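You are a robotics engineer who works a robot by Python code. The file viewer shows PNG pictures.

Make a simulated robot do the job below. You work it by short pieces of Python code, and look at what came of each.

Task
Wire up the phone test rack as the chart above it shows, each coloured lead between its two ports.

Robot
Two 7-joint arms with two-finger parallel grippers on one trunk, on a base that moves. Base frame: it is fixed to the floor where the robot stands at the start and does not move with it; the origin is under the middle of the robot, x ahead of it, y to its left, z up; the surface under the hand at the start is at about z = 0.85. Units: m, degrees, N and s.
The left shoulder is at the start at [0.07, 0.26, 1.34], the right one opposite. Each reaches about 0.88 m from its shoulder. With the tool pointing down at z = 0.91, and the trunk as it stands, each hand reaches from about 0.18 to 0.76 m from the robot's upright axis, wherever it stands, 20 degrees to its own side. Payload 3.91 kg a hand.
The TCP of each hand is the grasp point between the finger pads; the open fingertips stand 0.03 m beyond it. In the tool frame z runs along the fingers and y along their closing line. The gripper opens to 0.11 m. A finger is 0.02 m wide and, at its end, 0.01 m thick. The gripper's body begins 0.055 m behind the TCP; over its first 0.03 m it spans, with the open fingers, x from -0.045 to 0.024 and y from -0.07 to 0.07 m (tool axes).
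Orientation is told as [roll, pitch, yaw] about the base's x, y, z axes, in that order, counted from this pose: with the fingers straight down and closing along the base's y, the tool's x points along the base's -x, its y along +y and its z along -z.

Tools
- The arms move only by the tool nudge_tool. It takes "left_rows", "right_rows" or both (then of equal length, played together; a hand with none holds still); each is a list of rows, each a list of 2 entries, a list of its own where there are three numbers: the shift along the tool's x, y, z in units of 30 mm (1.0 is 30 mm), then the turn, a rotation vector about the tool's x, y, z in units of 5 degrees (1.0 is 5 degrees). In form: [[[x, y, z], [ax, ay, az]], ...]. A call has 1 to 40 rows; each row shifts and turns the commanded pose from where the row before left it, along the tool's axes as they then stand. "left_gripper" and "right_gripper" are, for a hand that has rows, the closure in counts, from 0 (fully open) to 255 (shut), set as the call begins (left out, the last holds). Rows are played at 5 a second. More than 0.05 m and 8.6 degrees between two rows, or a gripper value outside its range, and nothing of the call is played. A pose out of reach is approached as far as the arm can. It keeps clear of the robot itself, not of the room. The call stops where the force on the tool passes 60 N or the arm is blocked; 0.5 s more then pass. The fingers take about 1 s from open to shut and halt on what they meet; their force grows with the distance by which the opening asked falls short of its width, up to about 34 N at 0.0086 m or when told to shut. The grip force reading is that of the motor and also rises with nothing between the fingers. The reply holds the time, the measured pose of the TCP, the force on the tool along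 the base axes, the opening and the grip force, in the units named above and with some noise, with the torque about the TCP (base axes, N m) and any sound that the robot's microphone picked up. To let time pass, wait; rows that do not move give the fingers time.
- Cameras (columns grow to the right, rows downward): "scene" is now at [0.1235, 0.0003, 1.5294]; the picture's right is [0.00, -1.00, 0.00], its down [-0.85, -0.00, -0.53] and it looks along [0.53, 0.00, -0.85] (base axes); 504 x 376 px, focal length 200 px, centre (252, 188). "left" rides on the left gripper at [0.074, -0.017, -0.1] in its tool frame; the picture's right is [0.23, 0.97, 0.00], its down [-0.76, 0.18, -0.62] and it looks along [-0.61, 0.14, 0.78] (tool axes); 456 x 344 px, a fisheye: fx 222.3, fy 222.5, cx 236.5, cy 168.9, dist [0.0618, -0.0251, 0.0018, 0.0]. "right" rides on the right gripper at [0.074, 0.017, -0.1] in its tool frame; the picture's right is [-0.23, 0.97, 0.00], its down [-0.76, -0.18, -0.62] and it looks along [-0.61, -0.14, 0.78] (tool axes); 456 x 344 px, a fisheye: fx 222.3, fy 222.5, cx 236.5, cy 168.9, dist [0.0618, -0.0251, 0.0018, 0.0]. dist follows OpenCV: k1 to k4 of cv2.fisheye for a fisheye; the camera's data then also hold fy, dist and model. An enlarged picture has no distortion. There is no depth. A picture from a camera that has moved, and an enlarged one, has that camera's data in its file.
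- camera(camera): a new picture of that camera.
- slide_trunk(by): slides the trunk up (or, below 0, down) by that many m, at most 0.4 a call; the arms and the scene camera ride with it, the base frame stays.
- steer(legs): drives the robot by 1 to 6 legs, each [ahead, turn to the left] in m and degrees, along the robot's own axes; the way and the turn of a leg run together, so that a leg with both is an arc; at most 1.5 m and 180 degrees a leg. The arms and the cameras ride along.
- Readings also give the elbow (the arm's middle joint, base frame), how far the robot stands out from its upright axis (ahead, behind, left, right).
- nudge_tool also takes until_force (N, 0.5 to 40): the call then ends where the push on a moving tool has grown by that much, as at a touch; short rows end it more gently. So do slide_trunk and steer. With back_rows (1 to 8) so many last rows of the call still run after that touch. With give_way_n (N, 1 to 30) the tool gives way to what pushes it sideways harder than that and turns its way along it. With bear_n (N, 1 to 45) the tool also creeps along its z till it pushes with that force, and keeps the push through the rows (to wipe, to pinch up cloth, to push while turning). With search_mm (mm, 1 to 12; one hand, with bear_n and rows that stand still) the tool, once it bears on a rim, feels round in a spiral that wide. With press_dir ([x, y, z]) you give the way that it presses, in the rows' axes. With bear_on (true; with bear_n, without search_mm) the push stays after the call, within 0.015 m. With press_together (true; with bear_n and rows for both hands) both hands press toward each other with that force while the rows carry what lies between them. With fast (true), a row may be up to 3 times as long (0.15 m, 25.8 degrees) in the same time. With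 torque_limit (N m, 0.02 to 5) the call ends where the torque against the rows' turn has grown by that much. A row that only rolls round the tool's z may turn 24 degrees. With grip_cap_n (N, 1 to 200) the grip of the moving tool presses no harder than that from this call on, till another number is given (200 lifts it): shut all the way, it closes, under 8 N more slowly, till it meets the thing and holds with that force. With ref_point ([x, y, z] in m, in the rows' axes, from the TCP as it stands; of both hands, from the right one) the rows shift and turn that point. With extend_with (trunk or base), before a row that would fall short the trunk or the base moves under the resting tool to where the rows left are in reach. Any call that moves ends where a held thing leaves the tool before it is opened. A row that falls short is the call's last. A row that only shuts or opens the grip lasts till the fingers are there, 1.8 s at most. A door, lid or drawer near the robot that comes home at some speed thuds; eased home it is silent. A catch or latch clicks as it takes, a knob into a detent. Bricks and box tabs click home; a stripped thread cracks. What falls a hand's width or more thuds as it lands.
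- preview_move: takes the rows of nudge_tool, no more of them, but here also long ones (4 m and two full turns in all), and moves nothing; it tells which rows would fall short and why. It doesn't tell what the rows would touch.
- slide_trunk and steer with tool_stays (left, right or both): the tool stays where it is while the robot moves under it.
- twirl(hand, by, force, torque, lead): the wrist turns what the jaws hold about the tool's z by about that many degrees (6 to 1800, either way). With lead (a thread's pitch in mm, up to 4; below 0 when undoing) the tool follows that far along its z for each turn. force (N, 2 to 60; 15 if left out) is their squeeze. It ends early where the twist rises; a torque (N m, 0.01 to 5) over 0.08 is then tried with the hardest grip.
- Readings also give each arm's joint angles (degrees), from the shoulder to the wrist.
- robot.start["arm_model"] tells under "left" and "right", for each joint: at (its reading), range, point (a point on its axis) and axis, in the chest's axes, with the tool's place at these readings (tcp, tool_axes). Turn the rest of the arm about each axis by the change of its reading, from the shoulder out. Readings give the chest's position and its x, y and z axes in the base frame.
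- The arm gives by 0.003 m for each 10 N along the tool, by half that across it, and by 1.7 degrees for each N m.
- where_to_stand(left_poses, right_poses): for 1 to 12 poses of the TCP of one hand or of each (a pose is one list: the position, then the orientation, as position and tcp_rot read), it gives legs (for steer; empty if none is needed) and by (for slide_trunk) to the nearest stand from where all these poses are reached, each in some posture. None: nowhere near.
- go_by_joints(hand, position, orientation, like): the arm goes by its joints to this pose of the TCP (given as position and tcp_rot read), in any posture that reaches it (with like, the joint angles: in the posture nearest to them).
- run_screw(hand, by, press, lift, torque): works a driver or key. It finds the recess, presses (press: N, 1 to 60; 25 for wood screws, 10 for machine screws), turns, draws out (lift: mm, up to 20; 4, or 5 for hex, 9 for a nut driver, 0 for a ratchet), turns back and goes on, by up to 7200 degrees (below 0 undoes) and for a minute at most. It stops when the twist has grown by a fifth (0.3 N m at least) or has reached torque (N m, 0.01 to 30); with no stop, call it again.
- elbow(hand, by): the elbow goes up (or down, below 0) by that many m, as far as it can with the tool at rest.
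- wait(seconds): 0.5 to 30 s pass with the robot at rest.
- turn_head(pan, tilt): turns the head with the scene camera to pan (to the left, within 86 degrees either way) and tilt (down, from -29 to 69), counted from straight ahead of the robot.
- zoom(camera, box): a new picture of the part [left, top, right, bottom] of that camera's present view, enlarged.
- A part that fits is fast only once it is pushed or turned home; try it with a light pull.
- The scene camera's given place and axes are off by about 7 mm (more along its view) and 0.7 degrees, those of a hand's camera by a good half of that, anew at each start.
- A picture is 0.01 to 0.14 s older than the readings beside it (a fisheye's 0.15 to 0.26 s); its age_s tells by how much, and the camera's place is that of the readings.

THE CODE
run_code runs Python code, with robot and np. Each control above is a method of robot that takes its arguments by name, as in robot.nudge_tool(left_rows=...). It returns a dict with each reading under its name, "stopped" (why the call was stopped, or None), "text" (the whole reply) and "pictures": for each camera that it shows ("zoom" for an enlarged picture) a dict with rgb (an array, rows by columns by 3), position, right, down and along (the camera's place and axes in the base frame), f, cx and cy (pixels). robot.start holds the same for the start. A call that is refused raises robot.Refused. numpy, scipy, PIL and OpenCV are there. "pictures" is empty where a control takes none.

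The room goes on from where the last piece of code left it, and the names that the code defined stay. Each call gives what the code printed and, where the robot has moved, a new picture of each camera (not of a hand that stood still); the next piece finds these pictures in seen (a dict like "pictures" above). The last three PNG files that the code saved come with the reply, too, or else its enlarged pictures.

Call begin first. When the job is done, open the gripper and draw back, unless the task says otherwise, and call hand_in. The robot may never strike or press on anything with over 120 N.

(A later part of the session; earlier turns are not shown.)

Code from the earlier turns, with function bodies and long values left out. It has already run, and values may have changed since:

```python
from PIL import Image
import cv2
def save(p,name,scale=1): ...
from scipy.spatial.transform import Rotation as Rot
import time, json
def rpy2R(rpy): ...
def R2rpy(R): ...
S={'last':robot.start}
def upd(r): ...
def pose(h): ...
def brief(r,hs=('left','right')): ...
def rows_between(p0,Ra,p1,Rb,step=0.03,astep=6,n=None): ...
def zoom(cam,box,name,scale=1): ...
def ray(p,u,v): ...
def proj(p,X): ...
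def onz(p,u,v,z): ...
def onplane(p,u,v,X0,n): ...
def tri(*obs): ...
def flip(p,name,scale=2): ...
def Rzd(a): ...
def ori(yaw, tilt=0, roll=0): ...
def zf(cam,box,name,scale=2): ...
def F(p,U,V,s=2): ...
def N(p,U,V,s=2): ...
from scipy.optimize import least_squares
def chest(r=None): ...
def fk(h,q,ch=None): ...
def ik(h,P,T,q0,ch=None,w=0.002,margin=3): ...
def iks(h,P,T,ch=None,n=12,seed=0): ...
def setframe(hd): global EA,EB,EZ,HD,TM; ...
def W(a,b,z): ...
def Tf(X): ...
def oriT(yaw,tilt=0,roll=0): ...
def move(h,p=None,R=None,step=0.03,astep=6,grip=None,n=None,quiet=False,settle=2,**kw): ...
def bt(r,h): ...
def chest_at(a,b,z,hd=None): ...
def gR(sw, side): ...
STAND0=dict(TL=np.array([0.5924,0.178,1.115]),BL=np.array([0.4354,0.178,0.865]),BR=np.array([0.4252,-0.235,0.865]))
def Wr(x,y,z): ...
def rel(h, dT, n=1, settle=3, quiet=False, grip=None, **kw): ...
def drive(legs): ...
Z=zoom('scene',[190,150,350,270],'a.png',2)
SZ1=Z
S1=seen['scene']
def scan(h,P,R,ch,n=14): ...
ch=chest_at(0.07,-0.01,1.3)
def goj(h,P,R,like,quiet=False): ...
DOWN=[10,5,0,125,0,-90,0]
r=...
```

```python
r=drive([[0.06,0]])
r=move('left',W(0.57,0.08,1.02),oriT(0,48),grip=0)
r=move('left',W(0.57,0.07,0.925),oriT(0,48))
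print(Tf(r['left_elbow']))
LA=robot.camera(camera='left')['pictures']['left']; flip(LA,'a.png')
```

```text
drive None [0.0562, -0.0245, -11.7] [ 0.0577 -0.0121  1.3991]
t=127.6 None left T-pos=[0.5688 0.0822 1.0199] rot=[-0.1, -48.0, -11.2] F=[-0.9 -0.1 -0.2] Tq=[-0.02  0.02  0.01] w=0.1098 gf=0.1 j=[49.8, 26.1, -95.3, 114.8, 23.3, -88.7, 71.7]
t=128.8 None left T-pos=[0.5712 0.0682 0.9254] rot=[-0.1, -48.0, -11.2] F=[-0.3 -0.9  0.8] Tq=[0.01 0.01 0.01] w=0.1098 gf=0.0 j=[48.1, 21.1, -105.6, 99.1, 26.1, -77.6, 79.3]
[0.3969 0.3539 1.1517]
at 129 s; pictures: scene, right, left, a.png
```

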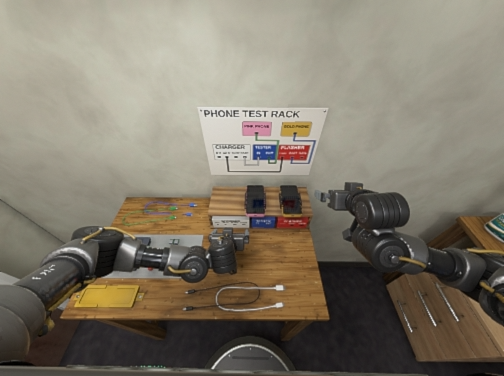

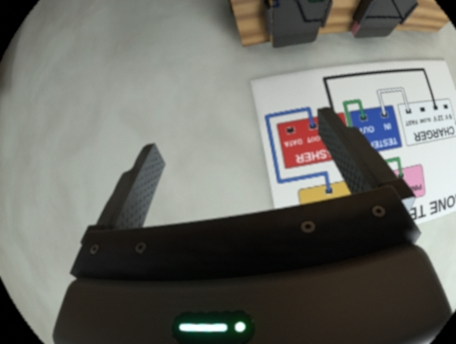

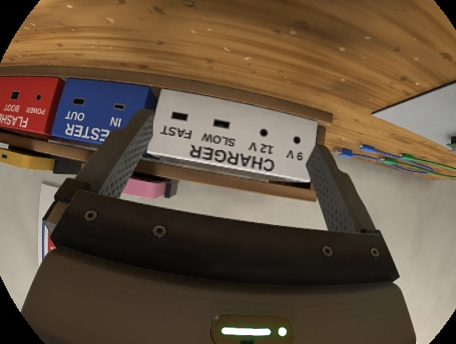

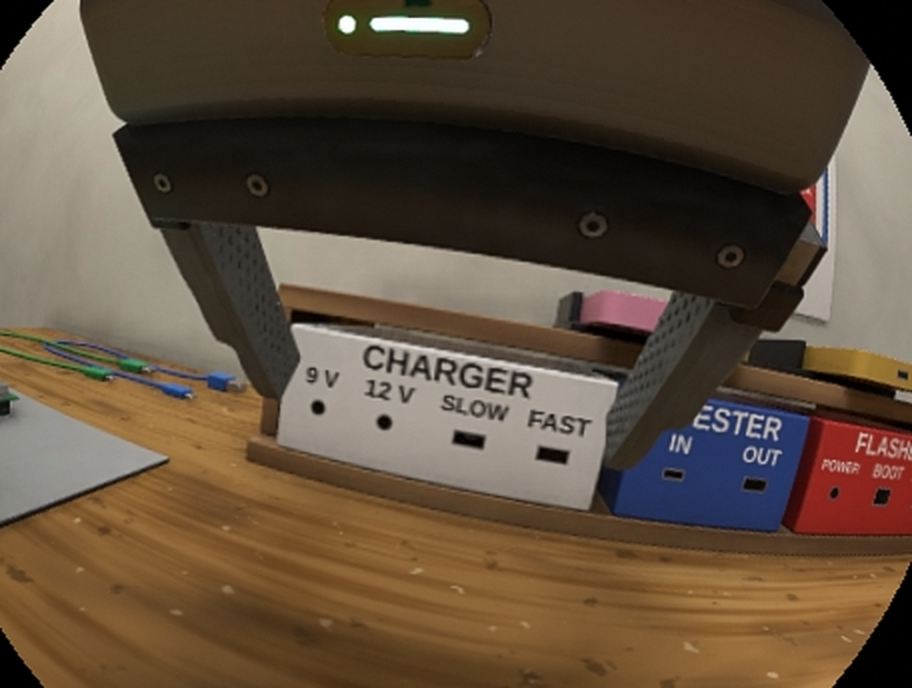

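```python
def zat(cam,X,size=76,base=None):
    p=base or robot.camera(camera=cam)['pictures'][cam]
    u,v=proj(p,X); H,Wd=p['rgb'].shape[:2]
    u=min(max(u,size/2),Wd-size/2); v=min(max(v,size/2),H-size/2)
    z=robot.zoom(camera=cam,box=[int(round(u-size/2)),int(round(v-size/2)),int(round(u-size/2))+size,int(round(v-size/2))+size])['pictures']['zoom']
    if cam!='scene': z['hp']=pose(cam)
    return z
def sheet(zs,name,fl=True,cols=None,scale=1,gamma=1):
    ims=[(z['rgb'][::-1,::-1] if fl else z['rgb']) for z in zs]
    cols=cols or len(ims); H=max(i.shape[0] for i in ims); Wd=max(i.shape[1] for i in ims)
    rows=int(np.ceil(len(ims)/cols)); A=np.zeros((rows*H,cols*Wd,3),np.uint8)
    for k,i in enumerate(ims): A[(k//cols)*H:(k//cols)*H+i.shape[0],(k%cols)*Wd:(k%cols)*Wd+i.shape[1]]=i
    if gamma!=1: A=(255*(A/255.)**gamma).astype(np.uint8)
    im=Image.fromarray(A)
    if scale!=1: im=im.resize((int(im.width*scale),int(im.height*scale)),Image.LANCZOS)
    im.save(name)
P0={}
for n,(U,V),(u,v) in (('v9',(318,407),(179,341)),('v12',(384,422),(228,341)),('slow',(469,439),(286,341)),('fast',(552,455),(342,341)),('IN',(673,474),(429,342)),('OUT',(755,485),(497,342)),('POW',(834,493),(581,343)),('BOOT',(882,497),(645,343)),('gold',(903,375),(650,277))):
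    X,e=tri(F(LA,U,V),N(SZ1,u,v)); P0[n]=X; print(n,Tf(X),e)
t0=time.time()
zs=[zat('left',P0[n],40,LA) for n in ('v12','fast','IN','OUT')]; print(time.time()-t0, zs[0]['f'])
sheet(zs,'a.png',cols=2,gamma=0.6)
```

```text
v9 [0.6285 0.1249 0.8897] [1.4, 1.4]
v12 [0.6286 0.0935 0.8896] [1.7, 1.7]
slow [0.6291 0.0561 0.8895] [2.0, 2.0]
fast [0.6303 0.02   0.8887] [2.4, 2.4]
IN [ 0.6311 -0.0364  0.888 ] [3.3, 3.3]
OUT [ 0.6321 -0.0811  0.8875] [3.5, 3.5]
POW [ 0.6331 -0.136   0.8868] [4.6, 4.6]
BOOT [ 0.6338 -0.1782  0.8864] [5.0, 5.0]
gold [ 0.6337 -0.1709  0.9531] [4.9, 4.9]
3.243455171585083 1701.1
at 129 s; pictures: a.png
```

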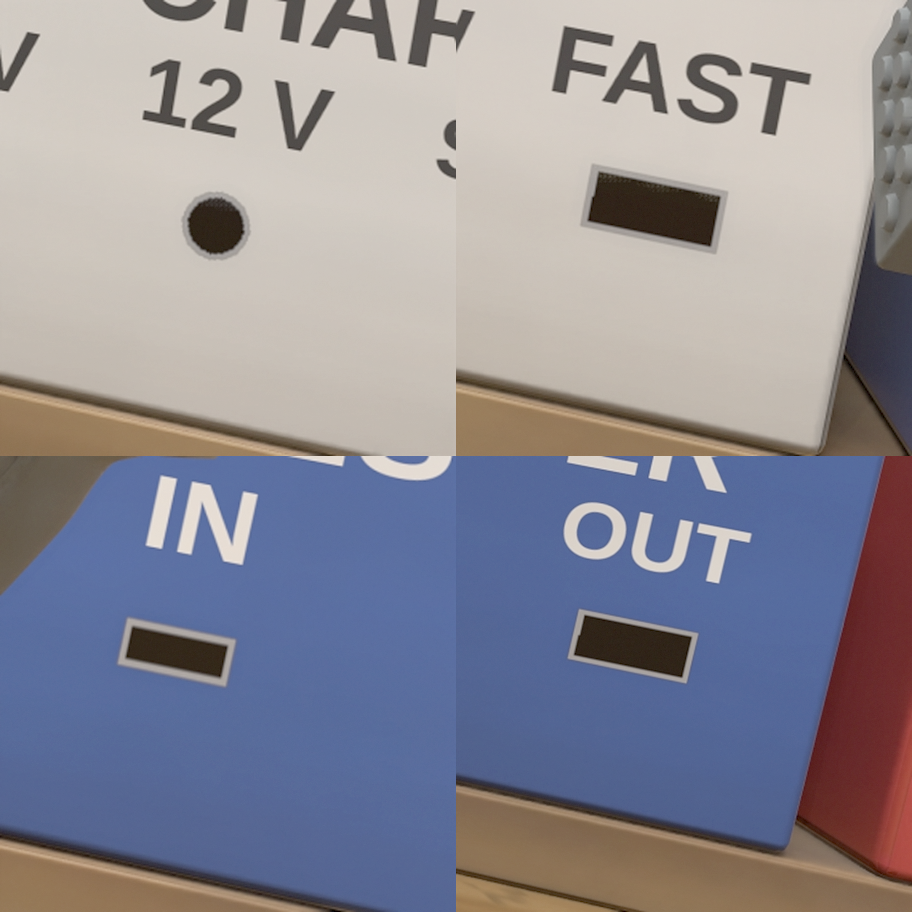

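```python
from scipy import ndimage as ndi
PSIZE=dict(v9=(0.0057,0.0057),v12=(0.0057,0.0057),POW=(0.0057,0.0057),slow=(0.0125,0.005),fast=(0.0125,0.005),OUT=(0.0125,0.005),IN=(0.0088,0.003),pink=(0.0088,0.003),gold=(0.0088,0.003),BOOT=(0.0085,0.0075),DATA=(0.0085,0.0075))
def darkblob(z,X,n,maxd=70):
    g=z['rgb'].astype(float).max(2); g=ndi.gaussian_filter(g,0.7)
    u0,v0=proj(z,X)
    w,h=PSIZE[n]; c=[proj(z,X+EB*w/2*i+EZ*h/2*j) for i,j in ((1,1),(1,-1),(-1,-1),(-1,1))]
    A=cv2.contourArea(np.array(c,np.float32))
    lo=np.percentile(g,0.3); hi=np.median(g)
    m=g<lo+(hi-lo)*0.4
    lab,k=ndi.label(m); best=None
    for i in range(1,k+1):
        mm=ndi.binary_fill_holes(lab==i); a=mm.sum()
        if not 0.5*A<a<1.7*A: continue
        yy,xx=np.nonzero(mm); hull=cv2.convexHull(np.c_[xx,yy].astype(np.int32))
        if a/max(cv2.contourArea(hull),1)<0.88: continue
        if xx.min()<2 or yy.min()<2 or xx.max()>g.shape[1]-3 or yy.max()>g.shape[0]-3: continue
        u,v=xx.mean()+.5,yy.mean()+.5; d=np.hypot(u-u0,v-v0)
        if d<maxd and (best is None or d<best[0]): best=(d,u,v,a/A)
    return best
def settle(t=0.6):
    r=upd(robot.wait(seconds=t)); return r
OBS=[]
def survey(h,names,size=56):
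    settle(); base=robot.camera(camera=h)['pictures'][h]; zs=[]
    for n in names:
        u,v=proj(base,P0[n])
        if not(25<u<430 and 15<v<200): continue
        z=zat(h,P0[n],size,base); b=darkblob(z,P0[n],n); zs.append(z)
        if b:
            OBS.append((h,n,{k:v for k,v in z.items() if k!='rgb'},b[1],b[2]))
            z['rgb']=z['rgb'].copy(); cv2.drawMarker(z['rgb'],(int(b[1]),int(b[2])),(255,0,0),cv2.MARKER_CROSS,14,1)
        print(n,None if not b else np.round(b,2),end='; ')
    print(); return zs
P0['pink']=W(0.631,-0.026,0.953); P0['DATA']=W(0.634,-0.218,0.886)
zs=survey('left',['v9','v12','slow','fast','IN','OUT','POW','BOOT'])
r=move('left',W(0.565,-0.03,0.91),oriT(-15,52))
zs+=survey('left',['v12','slow','fast','IN','OUT','POW','BOOT','DATA','pink','gold'])
sheet(zs,'a.png',cols=6,scale=0.45)
z=zat('left',P0['OUT'],30); z2=zat('left',P0['IN'],30); z3=zat('left',P0['BOOT'],30); z4=zat('left',P0['fast'],30)
sheet([z,z2,z3,z4],'b.png',cols=2,gamma=0.4)
```

```text
v9 [ 15.27 233.64 235.19   0.99]; v12 [ 17.49 236.81 230.65   0.99]; slow [ 21.93 253.34 234.51   1.14]; fast [ 22.92 263.14 249.42   1.15]; IN [ 27.1  278.79 258.89   1.14]; OUT [ 26.81 283.57 265.4    1.08]; POW [ 25.55 298.51 268.08   0.91]; 
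t=130.9 None left T-pos=[ 0.5653 -0.0291  0.9067] rot=[0.1, -51.9, -26.5] F=[ 0.8  0.2 -0.2] Tq=[0.   0.   0.04] w=0.1098 gf=0.0 j=[48.6, 10.8, -111.2, 89.2, 26.6, -66.9, 75.4]
v12 [ 19.28 214.17 206.22   0.99]; slow [ 23.9  225.07 210.55   1.14]; fast None; IN [ 25.24 249.07 221.67   1.07]; OUT [ 27.87 267.69 229.46   1.09]; POW None; BOOT [ 30.13 285.86 250.7    1.69]; DATA None; gold None;
at 132 s; pictures: scene, left, a.png, b.png
```

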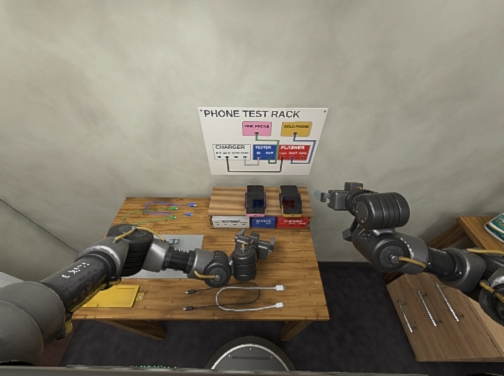

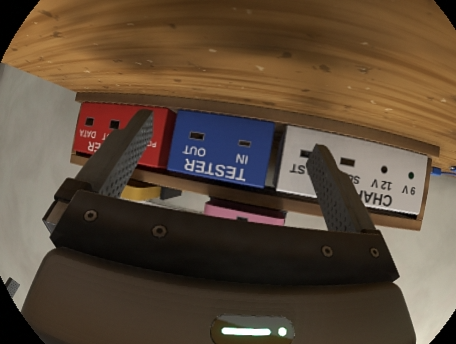

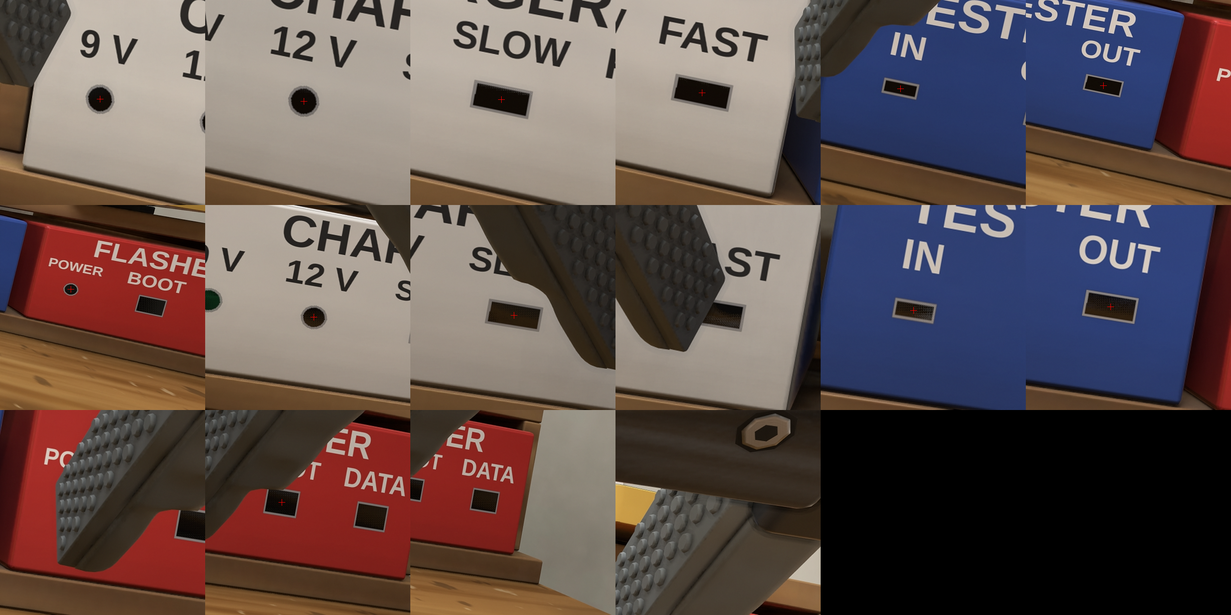

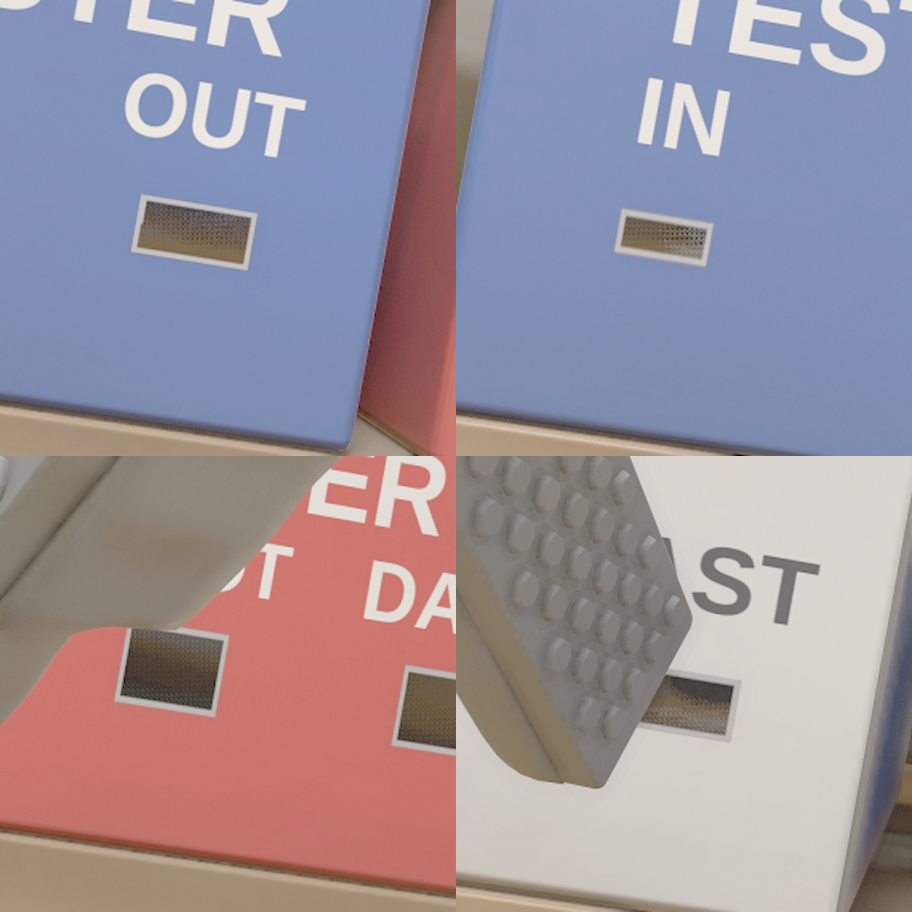

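```python
OBS=[o for o in OBS if o[1]!='BOOT']
PSIZE['BOOT']=PSIZE['DATA']=(0.0112,0.0098)
ALL=['v9','v12','slow','fast','IN','OUT','POW','BOOT','DATA','pink','gold']
def inview(h,base,X):
    # not hidden by own fingers or body (open gripper), judged in the tool frame
    p,R=pose(h); c=R.T@(np.array(base['position'])-p); x=R.T@(X-p)
    w=S['last'][h+'_gripper_width']/2
    for s in np.linspace(0,1,80):
        q=c+(x-c)*s
        if abs(q[0])<0.016 and -0.06<q[2]<0.036 and w-0.005<abs(q[1])<w+0.022: return False
        if -0.05<q[0]<0.03 and -0.09<q[2]<-0.047 and abs(q[1])<0.08: return False
    return True
def survey(h,names=ALL,size=56):
    settle(); base=robot.camera(camera=h)['pictures'][h]; zs=[]
    for n in names:
        u,v=proj(base,P0[n])
        if not(25<u<430 and 15<v<230) or np.hypot(u-236,v-169)>225 or not inview(h,base,P0[n]): continue
        z=zat(h,P0[n],size,base); b=darkblob(z,P0[n],n); zs.append(z)
        if b:
            OBS.append((h,n,{k:v for k,v in z.items() if k!='rgb'},b[1],b[2]))
            z['rgb']=z['rgb'].copy(); cv2.drawMarker(z['rgb'],(int(b[1]),int(b[2])),(255,0,0),cv2.MARKER_CROSS,14,1)
        print(n,None if not b else np.round([b[0],b[3]],2),end='; ')
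    print(); return zs
zs=[]
for P,R in ((W(0.55,-0.03,0.97),oriT(-25,40)),(W(0.57,0.04,0.96),oriT(-45,30)),(W(0.58,0.06,0.98),oriT(0,15)),(W(0.56,0.06,0.96),oriT(30,35)),(W(0.55,0.02,0.97),oriT(-5,40,30)),(W(0.55,0.02,0.97),oriT(-5,40,-30))):
    r=move('left',P,R); zs+=survey('left')
sheet(zs,'a.png',cols=9,scale=0.3)
```

```text
t=132.9 None left T-pos=[ 0.5499 -0.0295  0.9703] rot=[-0.1, -40.1, -36.3] F=[-0.3 -1.1 -0.2] Tq=[0.01 0.02 0.01] w=0.1098 gf=0.1 j=[33.3, 13.8, -65.4, 103.0, -27.9, -72.3, 74.9]
v9 [3.1 1. ]; v12 [3.75 1.02]; slow [4.01 1.19]; fast [6.36 1.17]; IN [10.49  1.2 ]; OUT [12.39  1.15]; POW [14.53  0.97]; pink [19.65  1.2 ]; 
t=135.0 None left T-pos=[0.5696 0.0382 0.9612] rot=[0.1, -29.8, -56.6] F=[ 0.2  0.6 -0.3] Tq=[-0.04 -0.01  0.  ] w=0.1098 gf=0.1 j=[32.5, 14.3, -40.6, 95.8, -73.7, -55.6, 75.6]
v9 [40.28  1.06]; v12 [43.42  1.05]; slow [46.02  1.22]; fast [38.71  1.2 ]; IN [34.1   1.19]; OUT [30.64  1.13]; POW [26.96  0.93]; 
t=138.5 None left T-pos=[0.5808 0.0603 0.9804] rot=[0.0, -14.9, -11.2] F=[ 1.2 -0.2 -0.1] Tq=[-0.03 -0.05  0.01] w=0.1098 gf=0.0 j=[67.1, 11.4, -86.2, 88.3, -83.8, -36.9, 164.0]
v9 [28.53  1.  ]; v12 [32.44  1.02]; slow [36.05  1.18]; fast [36.24  1.18]; OUT [34.07  1.1 ]; POW [29.77  0.88]; BOOT [26.35  0.91]; 
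t=140.0 None left T-pos=[0.5795 0.0591 0.9757] rot=[0.7, -17.9, -6.7] F=[ 0.2 -0.1 -0.9] Tq=[-0.05  0.02  0.01] w=0.1098 gf=0.0 j=[67.6, 10.2, -89.3, 89.0, -84.1, -39.8, 171.8]
v9 [26.29  1.01]; v12 [29.83  1.02]; slow [33.83  1.18]; fast [34.62  1.18]; OUT [33.04  1.09]; POW [28.59  0.89]; 
t=142.6 None left T-pos=[0.549  0.0206 0.9717] rot=[22.9, -33.8, -53.3] F=[ 0.8  1.1 -0.5] Tq=[0.02 0.   0.02] w=0.1098 gf=0.1 j=[73.9, 1.6, -115.5, 101.1, -73.4, -60.6, 158.5]
v9 [17.22  1.01]; v12 [17.92  1.02]; slow [19.95  1.19]; fast [18.31  1.18]; IN [21.53  1.16]; pink [22.44  1.22]; 
t=145.8 None left T-pos=[0.5505 0.0189 0.9678] rot=[-22.6, -33.9, 20.5] F=[ 0.1  0.6 -0.2] Tq=[ 0.02 -0.01  0.  ] w=0.1098 gf=0.1 j=[41.7, 11.4, -68.8, 100.8, -73.4, -82.9, 168.9]
v12 [9.2  0.99]; slow [12.7   1.16]; fast [16.72  1.16]; IN [24.59  1.16]; OUT [26.46  1.1 ]; POW [30.57  0.95];
at 146 s; pictures: scene, left, a.png
```

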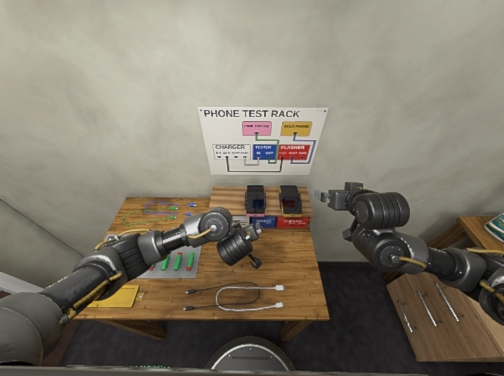

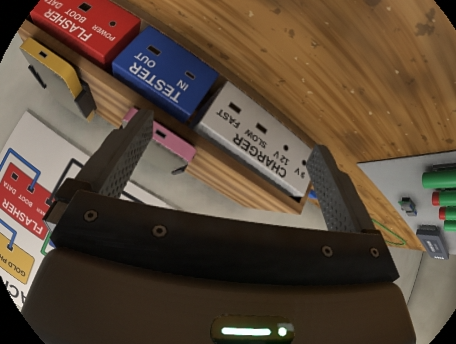

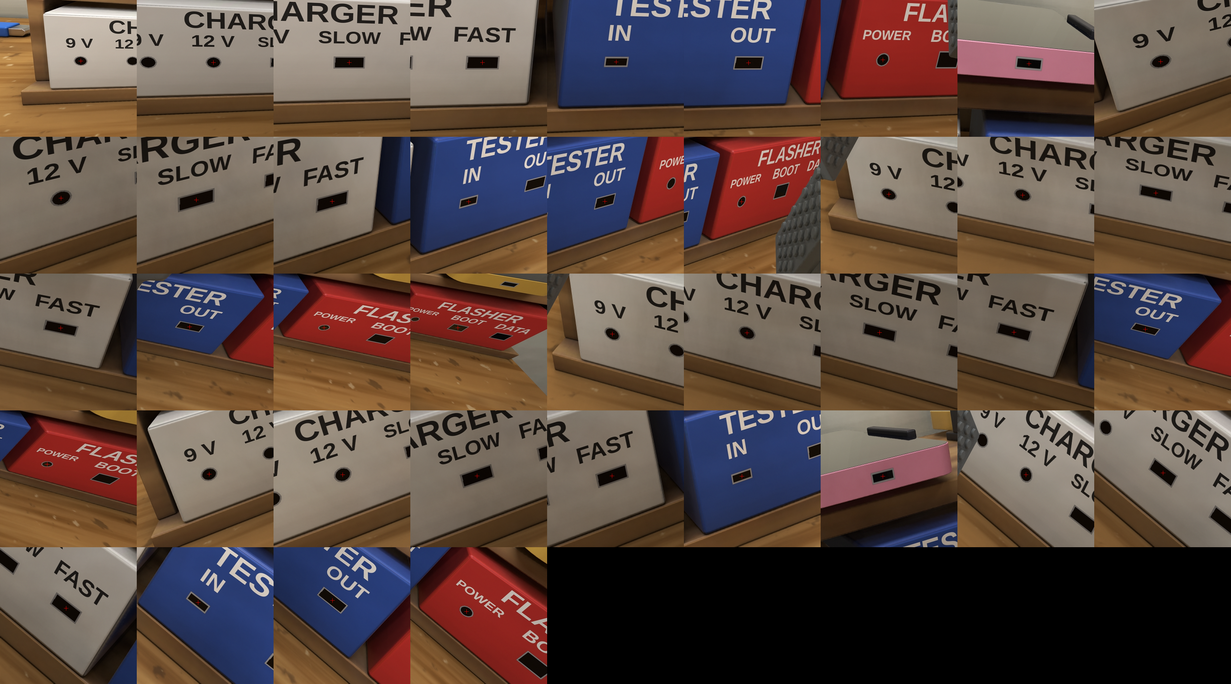

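```python
r=move('left',W(0.55,0.15,1.03),oriT(-20,35))
r=move('left',W(0.55,0.28,1.08),oriT(-20,35))
zs=[]
r=move('right',W(0.56,-0.2,1.02),oriT(0,45))
for P,R in ((W(0.565,-0.17,0.93),oriT(0,48)),(W(0.55,-0.1,0.97),oriT(20,40)),(W(0.57,-0.12,0.96),oriT(45,30)),(W(0.58,-0.15,0.98),oriT(10,15)),(W(0.56,-0.17,0.97),oriT(-10,45)),(W(0.55,-0.12,0.97),oriT(10,40,-30)),(W(0.55,-0.12,0.97),oriT(10,45,25)),(W(0.56,-0.02,0.93),oriT(20,48))):
    r=move('right',P,R); zs+=survey('right')
sheet(zs,'a.png',cols=10,scale=0.27)
```

```text
t=150.6 None left T-pos=[0.55   0.1496 1.0309] rot=[0.3, -35.1, -31.4] F=[ 0.1 -0.3 -0.4] Tq=[-0.    0.01 -0.02] w=0.1098 gf=0.1 j=[3.3, -6.9, -8.9, 123.0, 11.4, -92.9, -23.5]
t=152.4 None left T-pos=[0.5501 0.2809 1.0803] rot=[0.2, -35.1, -31.3] F=[-0.5  0.8  0.3] Tq=[-0.02 -0.02 -0.02] w=0.1098 gf=0.1 j=[12.7, -7.0, 12.9, 127.8, 25.7, -110.5, -55.2]
t=154.0 None right T-pos=[ 0.5603 -0.1994  1.0198] rot=[0.2, -45.1, -11.5] F=[-0.5 -0.   0. ] Tq=[-0.   -0.03 -0.01] w=0.1097 gf=0.1 j=[31.1, 31.7, -77.2, 120.5, 64.1, -82.2, 15.0]
t=155.5 None right T-pos=[ 0.5652 -0.1707  0.9306] rot=[-0.2, -47.4, -11.5] F=[-0.5  0.2 -0.2] Tq=[0.03 0.01 0.02] w=0.1097 gf=0.0 j=[13.3, 21.6, -58.7, 105.2, 44.3, -62.5, 18.3]
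fast [13.86  1.08]; IN [10.5   1.12]; POW [6.12 0.97]; BOOT [14.32  1.03]; DATA [18.55  1.02]; 
t=157.9 None right T-pos=[ 0.5488 -0.1003  0.9701] rot=[-0.5, -40.5, 8.8] F=[-0.7  0.6  0.6] Tq=[0.   0.04 0.  ] w=0.1097 gf=0.1 j=[7.3, 11.6, -35.3, 112.6, -3.5, -73.0, 22.8]
v9 [14.13  0.91]; v12 [14.75  0.92]; IN [13.61  1.14]; OUT [16.19  1.09]; POW [23.23  0.95]; BOOT [26.5   1.01]; DATA [28.61  1.  ]; pink [18.82  1.17]; 
t=161.2 None right T-pos=[ 0.5706 -0.1205  0.9602] rot=[0.4, -29.9, 33.9] F=[ 0.9  0.5 -0.7] Tq=[ 0.01 -0.02 -0.04] w=0.1097 gf=0.0 j=[36.0, 25.1, -47.6, 99.6, -68.8, -45.9, 78.1]
slow [31.96  1.13]; fast [32.27  1.14]; IN [35.42  1.14]; OUT [37.99  1.11]; POW [42.65  0.96]; BOOT [42.23  1.02]; DATA [39.79  1.01]; 
t=163.7 None right T-pos=[ 0.5799 -0.1489  0.9796] rot=[0.0, -15.1, -1.8] F=[-0.1 -0.3  0.6] Tq=[ 0.01 -0.01  0.01] w=0.1097 gf=0.1 j=[61.6, 22.1, -77.3, 94.9, -84.2, -38.8, 145.7]
v12 [20.17  0.86]; slow [22.36  1.06]; fast [22.34  1.09]; OUT [29.02  1.11]; POW [32.6   0.97]; BOOT [34.6   1.04]; DATA [37.19  1.04]; gold [38.35  1.17]; 
t=165.8 None right T-pos=[ 0.5661 -0.1644  0.9706] rot=[-0.7, -36.4, -15.2] F=[ 0.4 -0.2  0. ] Tq=[ 0.02 -0.04  0.01] w=0.1097 gf=0.1 j=[59.7, 22.9, -88.7, 106.4, -83.5, -66.1, 173.2]
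fast [14.29  1.07]; IN [15.97  1.11]; OUT [20.14  1.1 ]; POW [27.76  0.95]; BOOT [32.89  1.02]; DATA [36.59  1.02]; pink [19.62  1.11]; gold [33.29  1.18]; 
t=168.3 None right T-pos=[ 0.5502 -0.1205  0.9722] rot=[-22.7, -33.6, 35.6] F=[0.1 0.4 0.1] Tq=[ 0.03 -0.03  0.  ] w=0.1097 gf=0.0 j=[67.4, 22.9, -106.5, 111.3, -52.9, -66.2, 120.9]
IN [27.54  1.13]; OUT [29.12  1.1 ]; POW [32.83  0.95]; BOOT [34.98  1.01]; DATA [37.31  1.01]; 
t=171.4 None right T-pos=[ 0.5496 -0.1215  0.9693] rot=[22.6, -39.8, -34.7] F=[ 0.2 -0.3  0.6] Tq=[0.   0.03 0.  ] w=0.1097 gf=0.2 j=[57.9, 29.2, -101.8, 113.0, -23.1, -73.7, 141.2]
slow [1.32 1.11]; fast [3.01 1.12]; IN [11.04  1.14]; OUT [17.41  1.11]; POW [24.05  0.97]; BOOT [27.42  1.03]; 
t=173.9 None right T-pos=[ 0.5609 -0.0194  0.9307] rot=[0.0, -48.4, 8.3] F=[0.3 0.5 0.7] Tq=[0.02 0.01 0.02] w=0.1097 gf=0.0 j=[70.4, 8.0, -128.1, 98.3, -10.5, -65.3, 126.8]
slow [13.27  1.13]; fast [6.76 1.14]; IN [5.54 1.14]; POW [18.86  0.94]; BOOT [20.08  0.99];
at 174 s; pictures: scene, right, left, a.png
```

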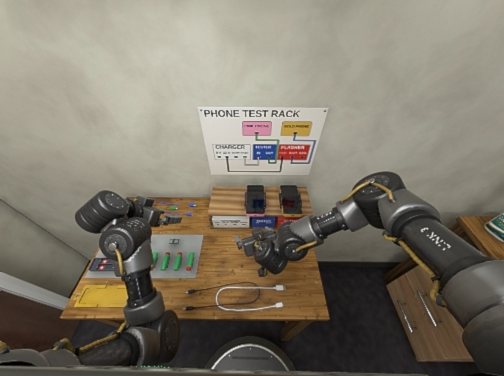

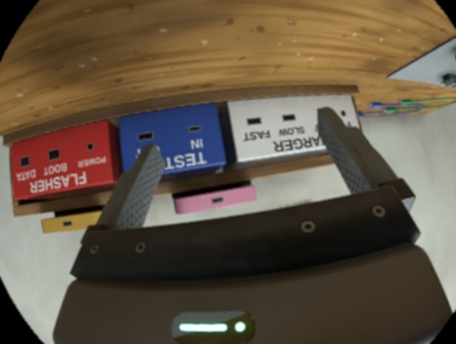

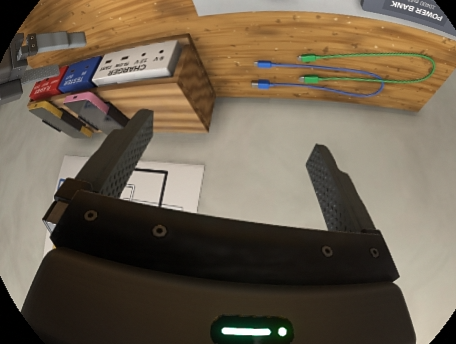

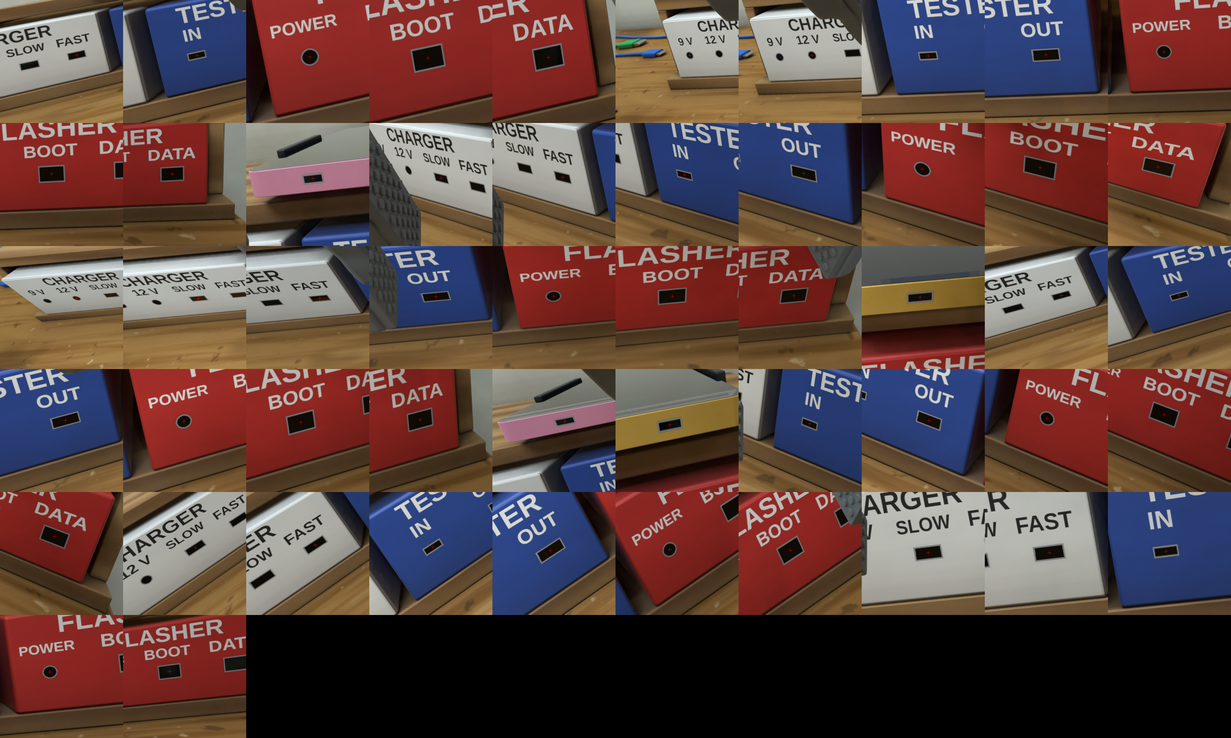

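```python
CAL={'left':np.zeros(6),'right':np.zeros(6)}
def corr(z,h,c=None):
    c=CAL[h] if c is None else c
    R=z['hp'][1]; D=R@Rot.from_rotvec(np.radians(c[3:])).as_matrix()@R.T
    o=dict(z); o['position']=np.array(z['position'])+R@c[:3]/1000
    for k in ('right','down','along'): o[k]=D@np.array(z[k])
    return o
def ba(obs,names,verbose=True):
    def f(x):
        cal={'left':x[:6],'right':x[6:12]}; X={n:x[12+3*i:15+3*i]/1000 for i,n in enumerate(names)}
        res=[]
        for h,n,z,u,v in obs:
            zc=corr(z,h,cal[h]); d=np.linalg.norm(X[n]-zc['position'])
            res+=list((proj(zc,X[n])-[u,v])/z['f']*d*1000)
        return np.r_[res,x[:3]/3*0.2,x[3:6]/0.4*0.2,x[6:9]/3*0.2,x[9:12]/0.4*0.2]
    x0=np.r_[CAL['left'],CAL['right'],np.concatenate([P0[n]*1000 for n in names])]
    s=least_squares(f,x0,loss='soft_l1',f_scale=0.4)
    res=s.fun[:-12].reshape(-1,2)
    print('rms mm',np.sqrt((res**2).mean()),'max',np.abs(res).max())
    print(s.x[:6],s.x[6:12])
    X={n:s.x[12+3*i:15+3*i]/1000 for i,n in enumerate(names)}
    for n in names: print(n,Tf(X[n]),sum(o[1]==n for o in obs))
    return s,X,res
s,X,res=ba(OBS,ALL)
last=None
for o,e in zip(OBS,res):
    k=tuple(np.round(o[2]['hp'][0],4))
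    if k!=last: print('\n',o[0],Tf(k),end=' '); last=k
    print(np.round(e,1),end='')
print(); print([np.array(o[2]['position']) for o in OBS[:4]])
```

```text
rms mm 0.7977026081529685 max 2.8884703885937384
[ 1.9091 -0.2643  0.4282 -0.3009 -0.346  -0.1515] [ 0.541   0.6864  2.282  -0.2363 -0.2762 -0.2247]
v9 [0.6351 0.1315 0.8855] 7
v12 [0.6352 0.099  0.8857] 10
slow [0.6354 0.0607 0.8859] 12
fast [0.6359 0.0234 0.8861] 13
IN [ 0.6364 -0.0335  0.8865] 13
OUT [ 0.6372 -0.0783  0.8866] 13
POW [ 0.6382 -0.133   0.8865] 14
BOOT [ 0.6395 -0.175   0.8863] 9
DATA [ 0.6408 -0.2152  0.8864] 6
pink [ 0.635  -0.0241  0.9538] 4
gold [ 0.6378 -0.1677  0.954 ] 2

 left [0.5711 0.0685 0.9257] [ 0.9 -0.9][ 1.  -0.8][ 1.3 -0.6][ 1.3 -0.6][ 1.5 -0.4][ 2.  -0.3][ 2.4 -0.6]
 left [ 0.5653 -0.0295  0.9067] [-1.1  0.4][-0.5  0.7][-0.3  1.1][0.2 1.4]
 left [ 0.5499 -0.0297  0.9704] [0.  0.2][0.7 0. ][1.4 0.1][1.5 0.2][2.  0.3][2.4 0.4][2.9 0.4][ 1.3 -0.2]
 left [0.5697 0.0383 0.9613] [-0.2 -0.4][-0.1 -0.5][-0.2 -0.5][-0.2 -0.3][-0.3 -0.3][-0.2 -0.1][-0.2 -0.2]
 left [0.5809 0.0602 0.9804] [-0.2 -0.5][-0.1 -0.5][ 0.1 -0.6][-0.  -0.6][-0.1 -0.4][-0.3 -0.3][-0.1  0.4]
 left [0.5795 0.059  0.9758] [-1.9  0.7][-1.7  0.6][-1.3  0.6][-1.4  0.7][-1.4  1.3][-1.6  1.7]
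 left [0.549  0.0206 0.9718] [0.4 0.1][ 0.5 -0.1][ 0.5 -0.2][ 0.5 -0.2][ 0.5 -0.3][-0.4 -0.1]
 left [0.5503 0.0189 0.968 ] [-1.3 -0.1][-0.9  0.1][-0.8  0.2][-0.6  0.5][-0.2  1.1][0.1 1.3]
 right [ 0.5651 -0.1706  0.9307] [-0.   2.2][0.3 1.9][0.6 1.1][0.6 0.9][1. 1.]
 right [ 0.5487 -0.1004  0.9699] [0.1 0.4][-0.1  0.2][-0.3 -0.1][-0.2  0. ][-0.3 -0.3][-0.3 -0.4][-0.2 -0.1][-0.5  0.4]
 right [ 0.5705 -0.1204  0.96  ] [-0.1 -1.8][-0.2 -1.6][-0.1 -1.3][-0.  -1.1][-0.1 -1. ][-0.2 -0.8][-0.2 -0.1]
 right [ 0.5799 -0.1488  0.9794] [ 0.  -0.1][ 0.4 -0.2][ 0.2 -0.1][ 0.6 -0.1][ 0.6 -0. ][0.6 0.2][0.7 0.8][0.7 0. ]
 right [ 0.5659 -0.1645  0.9705] [ 0.2 -0.7][-0.1 -0.6][-0.3 -0.4][-0.4 -0.5][-0.5 -0.4][-0.4 -0. ][0.2 0.1][-0.7  0. ]
 right [ 0.5502 -0.1201  0.9721] [ 0.9 -0.6][ 0.8 -0.5][ 0.8 -0.7][ 0.7 -0.8][ 0.6 -0.4]
 right [ 0.5494 -0.1212  0.9694] [-1.3  0.5][-1.6  0.8][-1.5  0.6][-1.2  0.6][-1.2  0.3][-1.   0.2]
 right [ 0.5608 -0.0193  0.9306] [0.4 0.2][0.  0.3][-0.1  0.6][-0.   0.5][0.7 0.3]
[array([ 0.448 , -0.0383,  0.9376]), array([ 0.448 , -0.0383,  0.9376]), array([ 0.448 , -0.0383,  0.9376]), array([ 0.448 , -0.0383,  0.9376])]
at 174 s; pictures: none, as the robot has not moved
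```

```python
def ba2(obs,names,sp=0.7,sr=0.25):
    keys=[]
    for o in obs:
        k=(o[0],)+tuple(np.round(o[2]['position'],4))
        if k not in keys: keys.append(k)
    idx=[keys.index((o[0],)+tuple(np.round(o[2]['position'],4))) for o in obs]
    nP=12+3*len(names)
    def f(x):
        cal={'left':x[:6],'right':x[6:12]}; X={n:x[12+3*i:15+3*i]/1000 for i,n in enumerate(names)}
        V=x[nP:].reshape(-1,6); res=[]
        for (h,n,z,u,v),k in zip(obs,idx):
            zc=corr(z,h,cal[h]+V[k]); d=np.linalg.norm(X[n]-zc['position'])
            res+=list((proj(zc,X[n])-[u,v])/z['f']*d*1000/0.1)
        return np.r_[res,x[:3]/3,x[3:6]/0.4,x[6:9]/3,x[9:12]/0.4,(V/np.array([sp]*3+[sr]*3)).ravel()]
    x0=np.r_[s.x[:12],np.concatenate([X[n]*1000 for n in names]),np.zeros(6*len(keys))]
    ss=least_squares(f,x0,loss='soft_l1',f_scale=2,max_nfev=25)
    res=ss.fun[:2*len(obs)]*0.1
    print('rms',np.sqrt((res**2).mean()),np.abs(res).max()); print(ss.x[:6],ss.x[6:12]); print(np.round(ss.x[nP:].reshape(-1,6),2))
    XX={n:ss.x[12+3*i:15+3*i]/1000 for i,n in enumerate(names)}
    for n in names: print(n,Tf(XX[n]))
    return ss,XX
t0=time.time(); ss,XX=ba2(OBS,ALL); print(time.time()-t0)
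```

```text
rms 0.028049329131143188 0.08673645449737055
[ 1.1021  1.6378  0.6067  0.1555 -0.334   0.0932] [-0.2747  0.0646  0.3864 -0.3364  0.0142 -0.0509]
[[-0.02  0.56  0.51 -0.01  0.09  0.04]
 [-0.15 -0.57 -0.69 -0.08 -0.2  -0.01]
 [ 0.07  1.65  0.3  -0.08  0.01 -0.08]
 [ 0.16 -0.24 -0.12  0.06  0.   -0.09]
 [ 0.35 -0.01 -0.21  0.06  0.11  0.02]
 [-0.36 -0.93  0.16  0.11 -0.14  0.04]
 [ 0.14  0.31 -0.07 -0.12  0.04  0.04]
 [-0.13 -0.26  0.13  0.12 -0.04  0.07]
 [-0.71  0.17  0.47  0.01 -0.18 -0.02]
 [ 0.01 -0.11 -0.21 -0.05 -0.    0.11]
 [ 0.38 -0.07  0.44 -0.17  0.16 -0.01]
 [-0.04  0.83 -0.03  0.1   0.09 -0.02]
 [ 0.5  -0.62 -0.16  0.04  0.03 -0.03]
 [ 0.25  0.28 -0.14 -0.17  0.07  0.01]
 [-0.3  -0.72 -0.01  0.12 -0.07  0.02]
 [-0.14  0.24 -0.31 -0.01 -0.1  -0.07]]
v9 [0.6343 0.1304 0.8869]
v12 [0.6347 0.0983 0.8869]
slow [0.6352 0.0602 0.8869]
fast [0.6357 0.0231 0.887 ]
IN [ 0.6364 -0.0338  0.8871]
OUT [ 0.637  -0.0789  0.8871]
POW [ 0.6377 -0.1338  0.8872]
BOOT [ 0.6383 -0.1758  0.8872]
DATA [ 0.6389 -0.2158  0.8872]
pink [ 0.6364 -0.0239  0.9541]
gold [ 0.6383 -0.1687  0.9543]
27.53855586051941
at 174 s; pictures: none, as the robot has not moved
```

```python
STAND0B={k:W(*v) for k,v in STAND0.items()}
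CAL['left']=ss.x[:6].copy(); CAL['right']=ss.x[6:12].copy()
setframe(-11.4+0.76)
PORT={n:XX[n].copy() for n in ALL}; P0=dict(PORT)
for n in ALL: print(n,Tf(PORT[n]))
r=move('right',W(0.55,-0.15,1.02),oriT(10,40))
r=move('right',W(0.55,-0.33,1.08),oriT(10,40))
r=move('left',W(0.45,0.05,1.05),oriT(-60,15))
r=move('left',W(0.38,-0.07,0.95),oriT(-90,15))
settle()
LW=robot.camera(camera='left')['pictures']['left']; flip(LW,'a.png')
```

```text
v9 [0.636  0.122  0.8869]
v12 [0.6359 0.0899 0.8869]
slow [0.636  0.0518 0.8869]
fast [0.6359 0.0147 0.887 ]
IN [ 0.6359 -0.0422  0.8871]
OUT [ 0.6359 -0.0873  0.8871]
POW [ 0.6359 -0.1422  0.8872]
BOOT [ 0.6359 -0.1843  0.8872]
DATA [ 0.636  -0.2243  0.8872]
pink [ 0.6361 -0.0323  0.9541]
gold [ 0.636  -0.1771  0.9543]
t=176.3 None right T-pos=[ 0.5514 -0.1487  1.0205] rot=[0.0, -39.7, -0.2] F=[ 0.4  0.4 -0.4] Tq=[ 0.04  0.03 -0.02] w=0.1097 gf=0.0 j=[69.4, 26.5, -97.6, 118.7, -71.1, -63.0, 161.2]
t=178.6 None right T-pos=[ 0.5489 -0.332   1.0796] rot=[-0.1, -39.7, -0.5] F=[ 0.3 -0.  -0.5] Tq=[ 0.01 -0.01 -0.03] w=0.1097 gf=0.1 j=[69.9, 62.1, -89.1, 128.4, -49.3, -46.7, 125.4]
t=179.6 None left T-pos=[0.5248 0.2132 1.0713] rot=[1.8, -29.7, -42.9] F=[ 0.2 -1.5  0.3] Tq=[ 0.   -0.01 -0.04] w=0.1098 gf=0.0 j=[8.9, -7.0, 3.5, 130.7, 18.8, -114.8, -50.2]
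t=182.4 None left T-pos=[ 0.3828 -0.063   0.9563] rot=[0.1, -15.6, -99.2] F=[ 0.   0.3 -0.3] Tq=[ 0.   -0.01  0.02] w=0.1098 gf=0.0 j=[1.2, -8.0, -45.5, 110.9, 20.0, -106.8, -60.8]
at 183 s; pictures: scene, right, left, a.png
```

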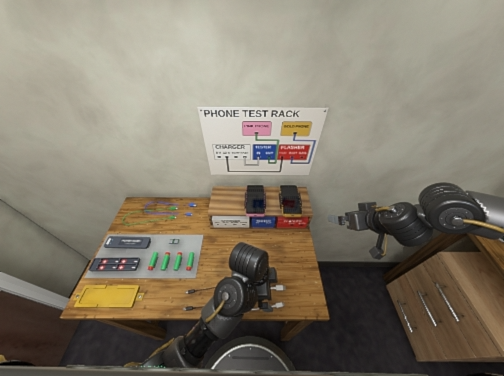

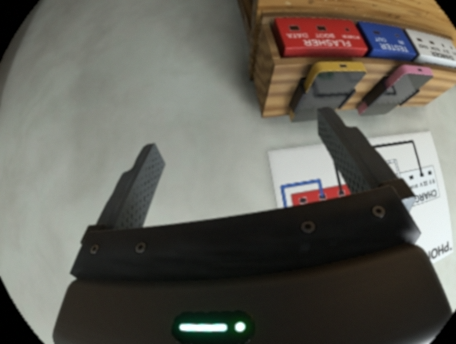

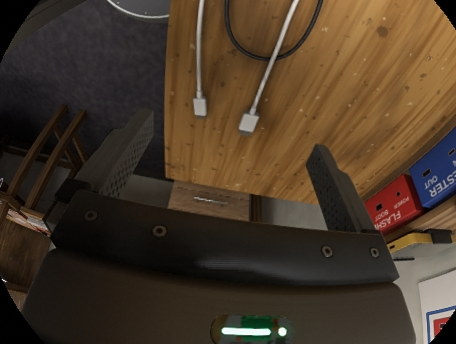

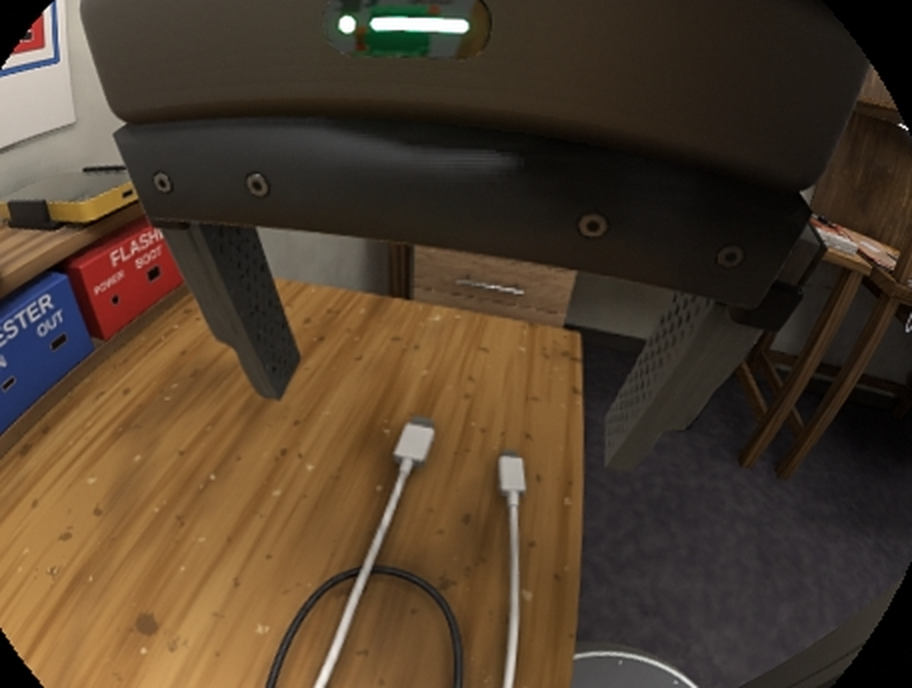

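```python
def cz(z,h): return corr(z,h)
def cam(h):
    p=robot.camera(camera=h)['pictures'][h]; p['hp']=pose(h); return corr(p,h)
def za(h,X,size=60,base=None):
    z=zat(h,X,size,base); return corr(z,h)
_move=move
def move(h,p=None,R=None,**kw):
    r=_move(h,p,R,**kw)
    if p is not None and not r['stopped']:
        e=np.linalg.norm(np.array(r[h+'_position'])-p)
        if e>0.004: print('   !! SHORT by %.3f'%e,[ (k,v) for k,v in r.items() if 'short' in k or 'note' in k], r['text'].split('\n')[-1] if 'short' in r['text'] else '')
    return r
b=cam('left')
XA=onz(*F(b,415,440),0.857); XC=onz(*F(b,512,470),0.857); print(Tf(XA),Tf(XC))
wA1=za('left',XA,50,b); wC1=za('left',XC,50,b)
r=move('left',W(0.39,-0.11,0.93),oriT(-90,0))
settle(); b=cam('left')
wA2=za('left',XA,50,b); wC2=za('left',XC,50,b)
sheet([wA1,wC1,wA2,wC2],'a.png',cols=2)
```

```text
[ 0.4032 -0.1185  0.857 ] [ 0.351  -0.1129  0.857 ]
t=185.0 None left T-pos=[ 0.3862 -0.0947  0.9371] rot=[0.1, -5.1, -100.3] F=[-0.3 -0.7 -0.1] Tq=[ 0.   -0.02  0.  ] w=0.1098 gf=0.3 j=[22.8, -6.8, -77.0, 94.7, 63.6, -114.3, -71.9]
   !! SHORT by 0.017 [] stops so far: 2
at 186 s; pictures: scene, left, a.png
```

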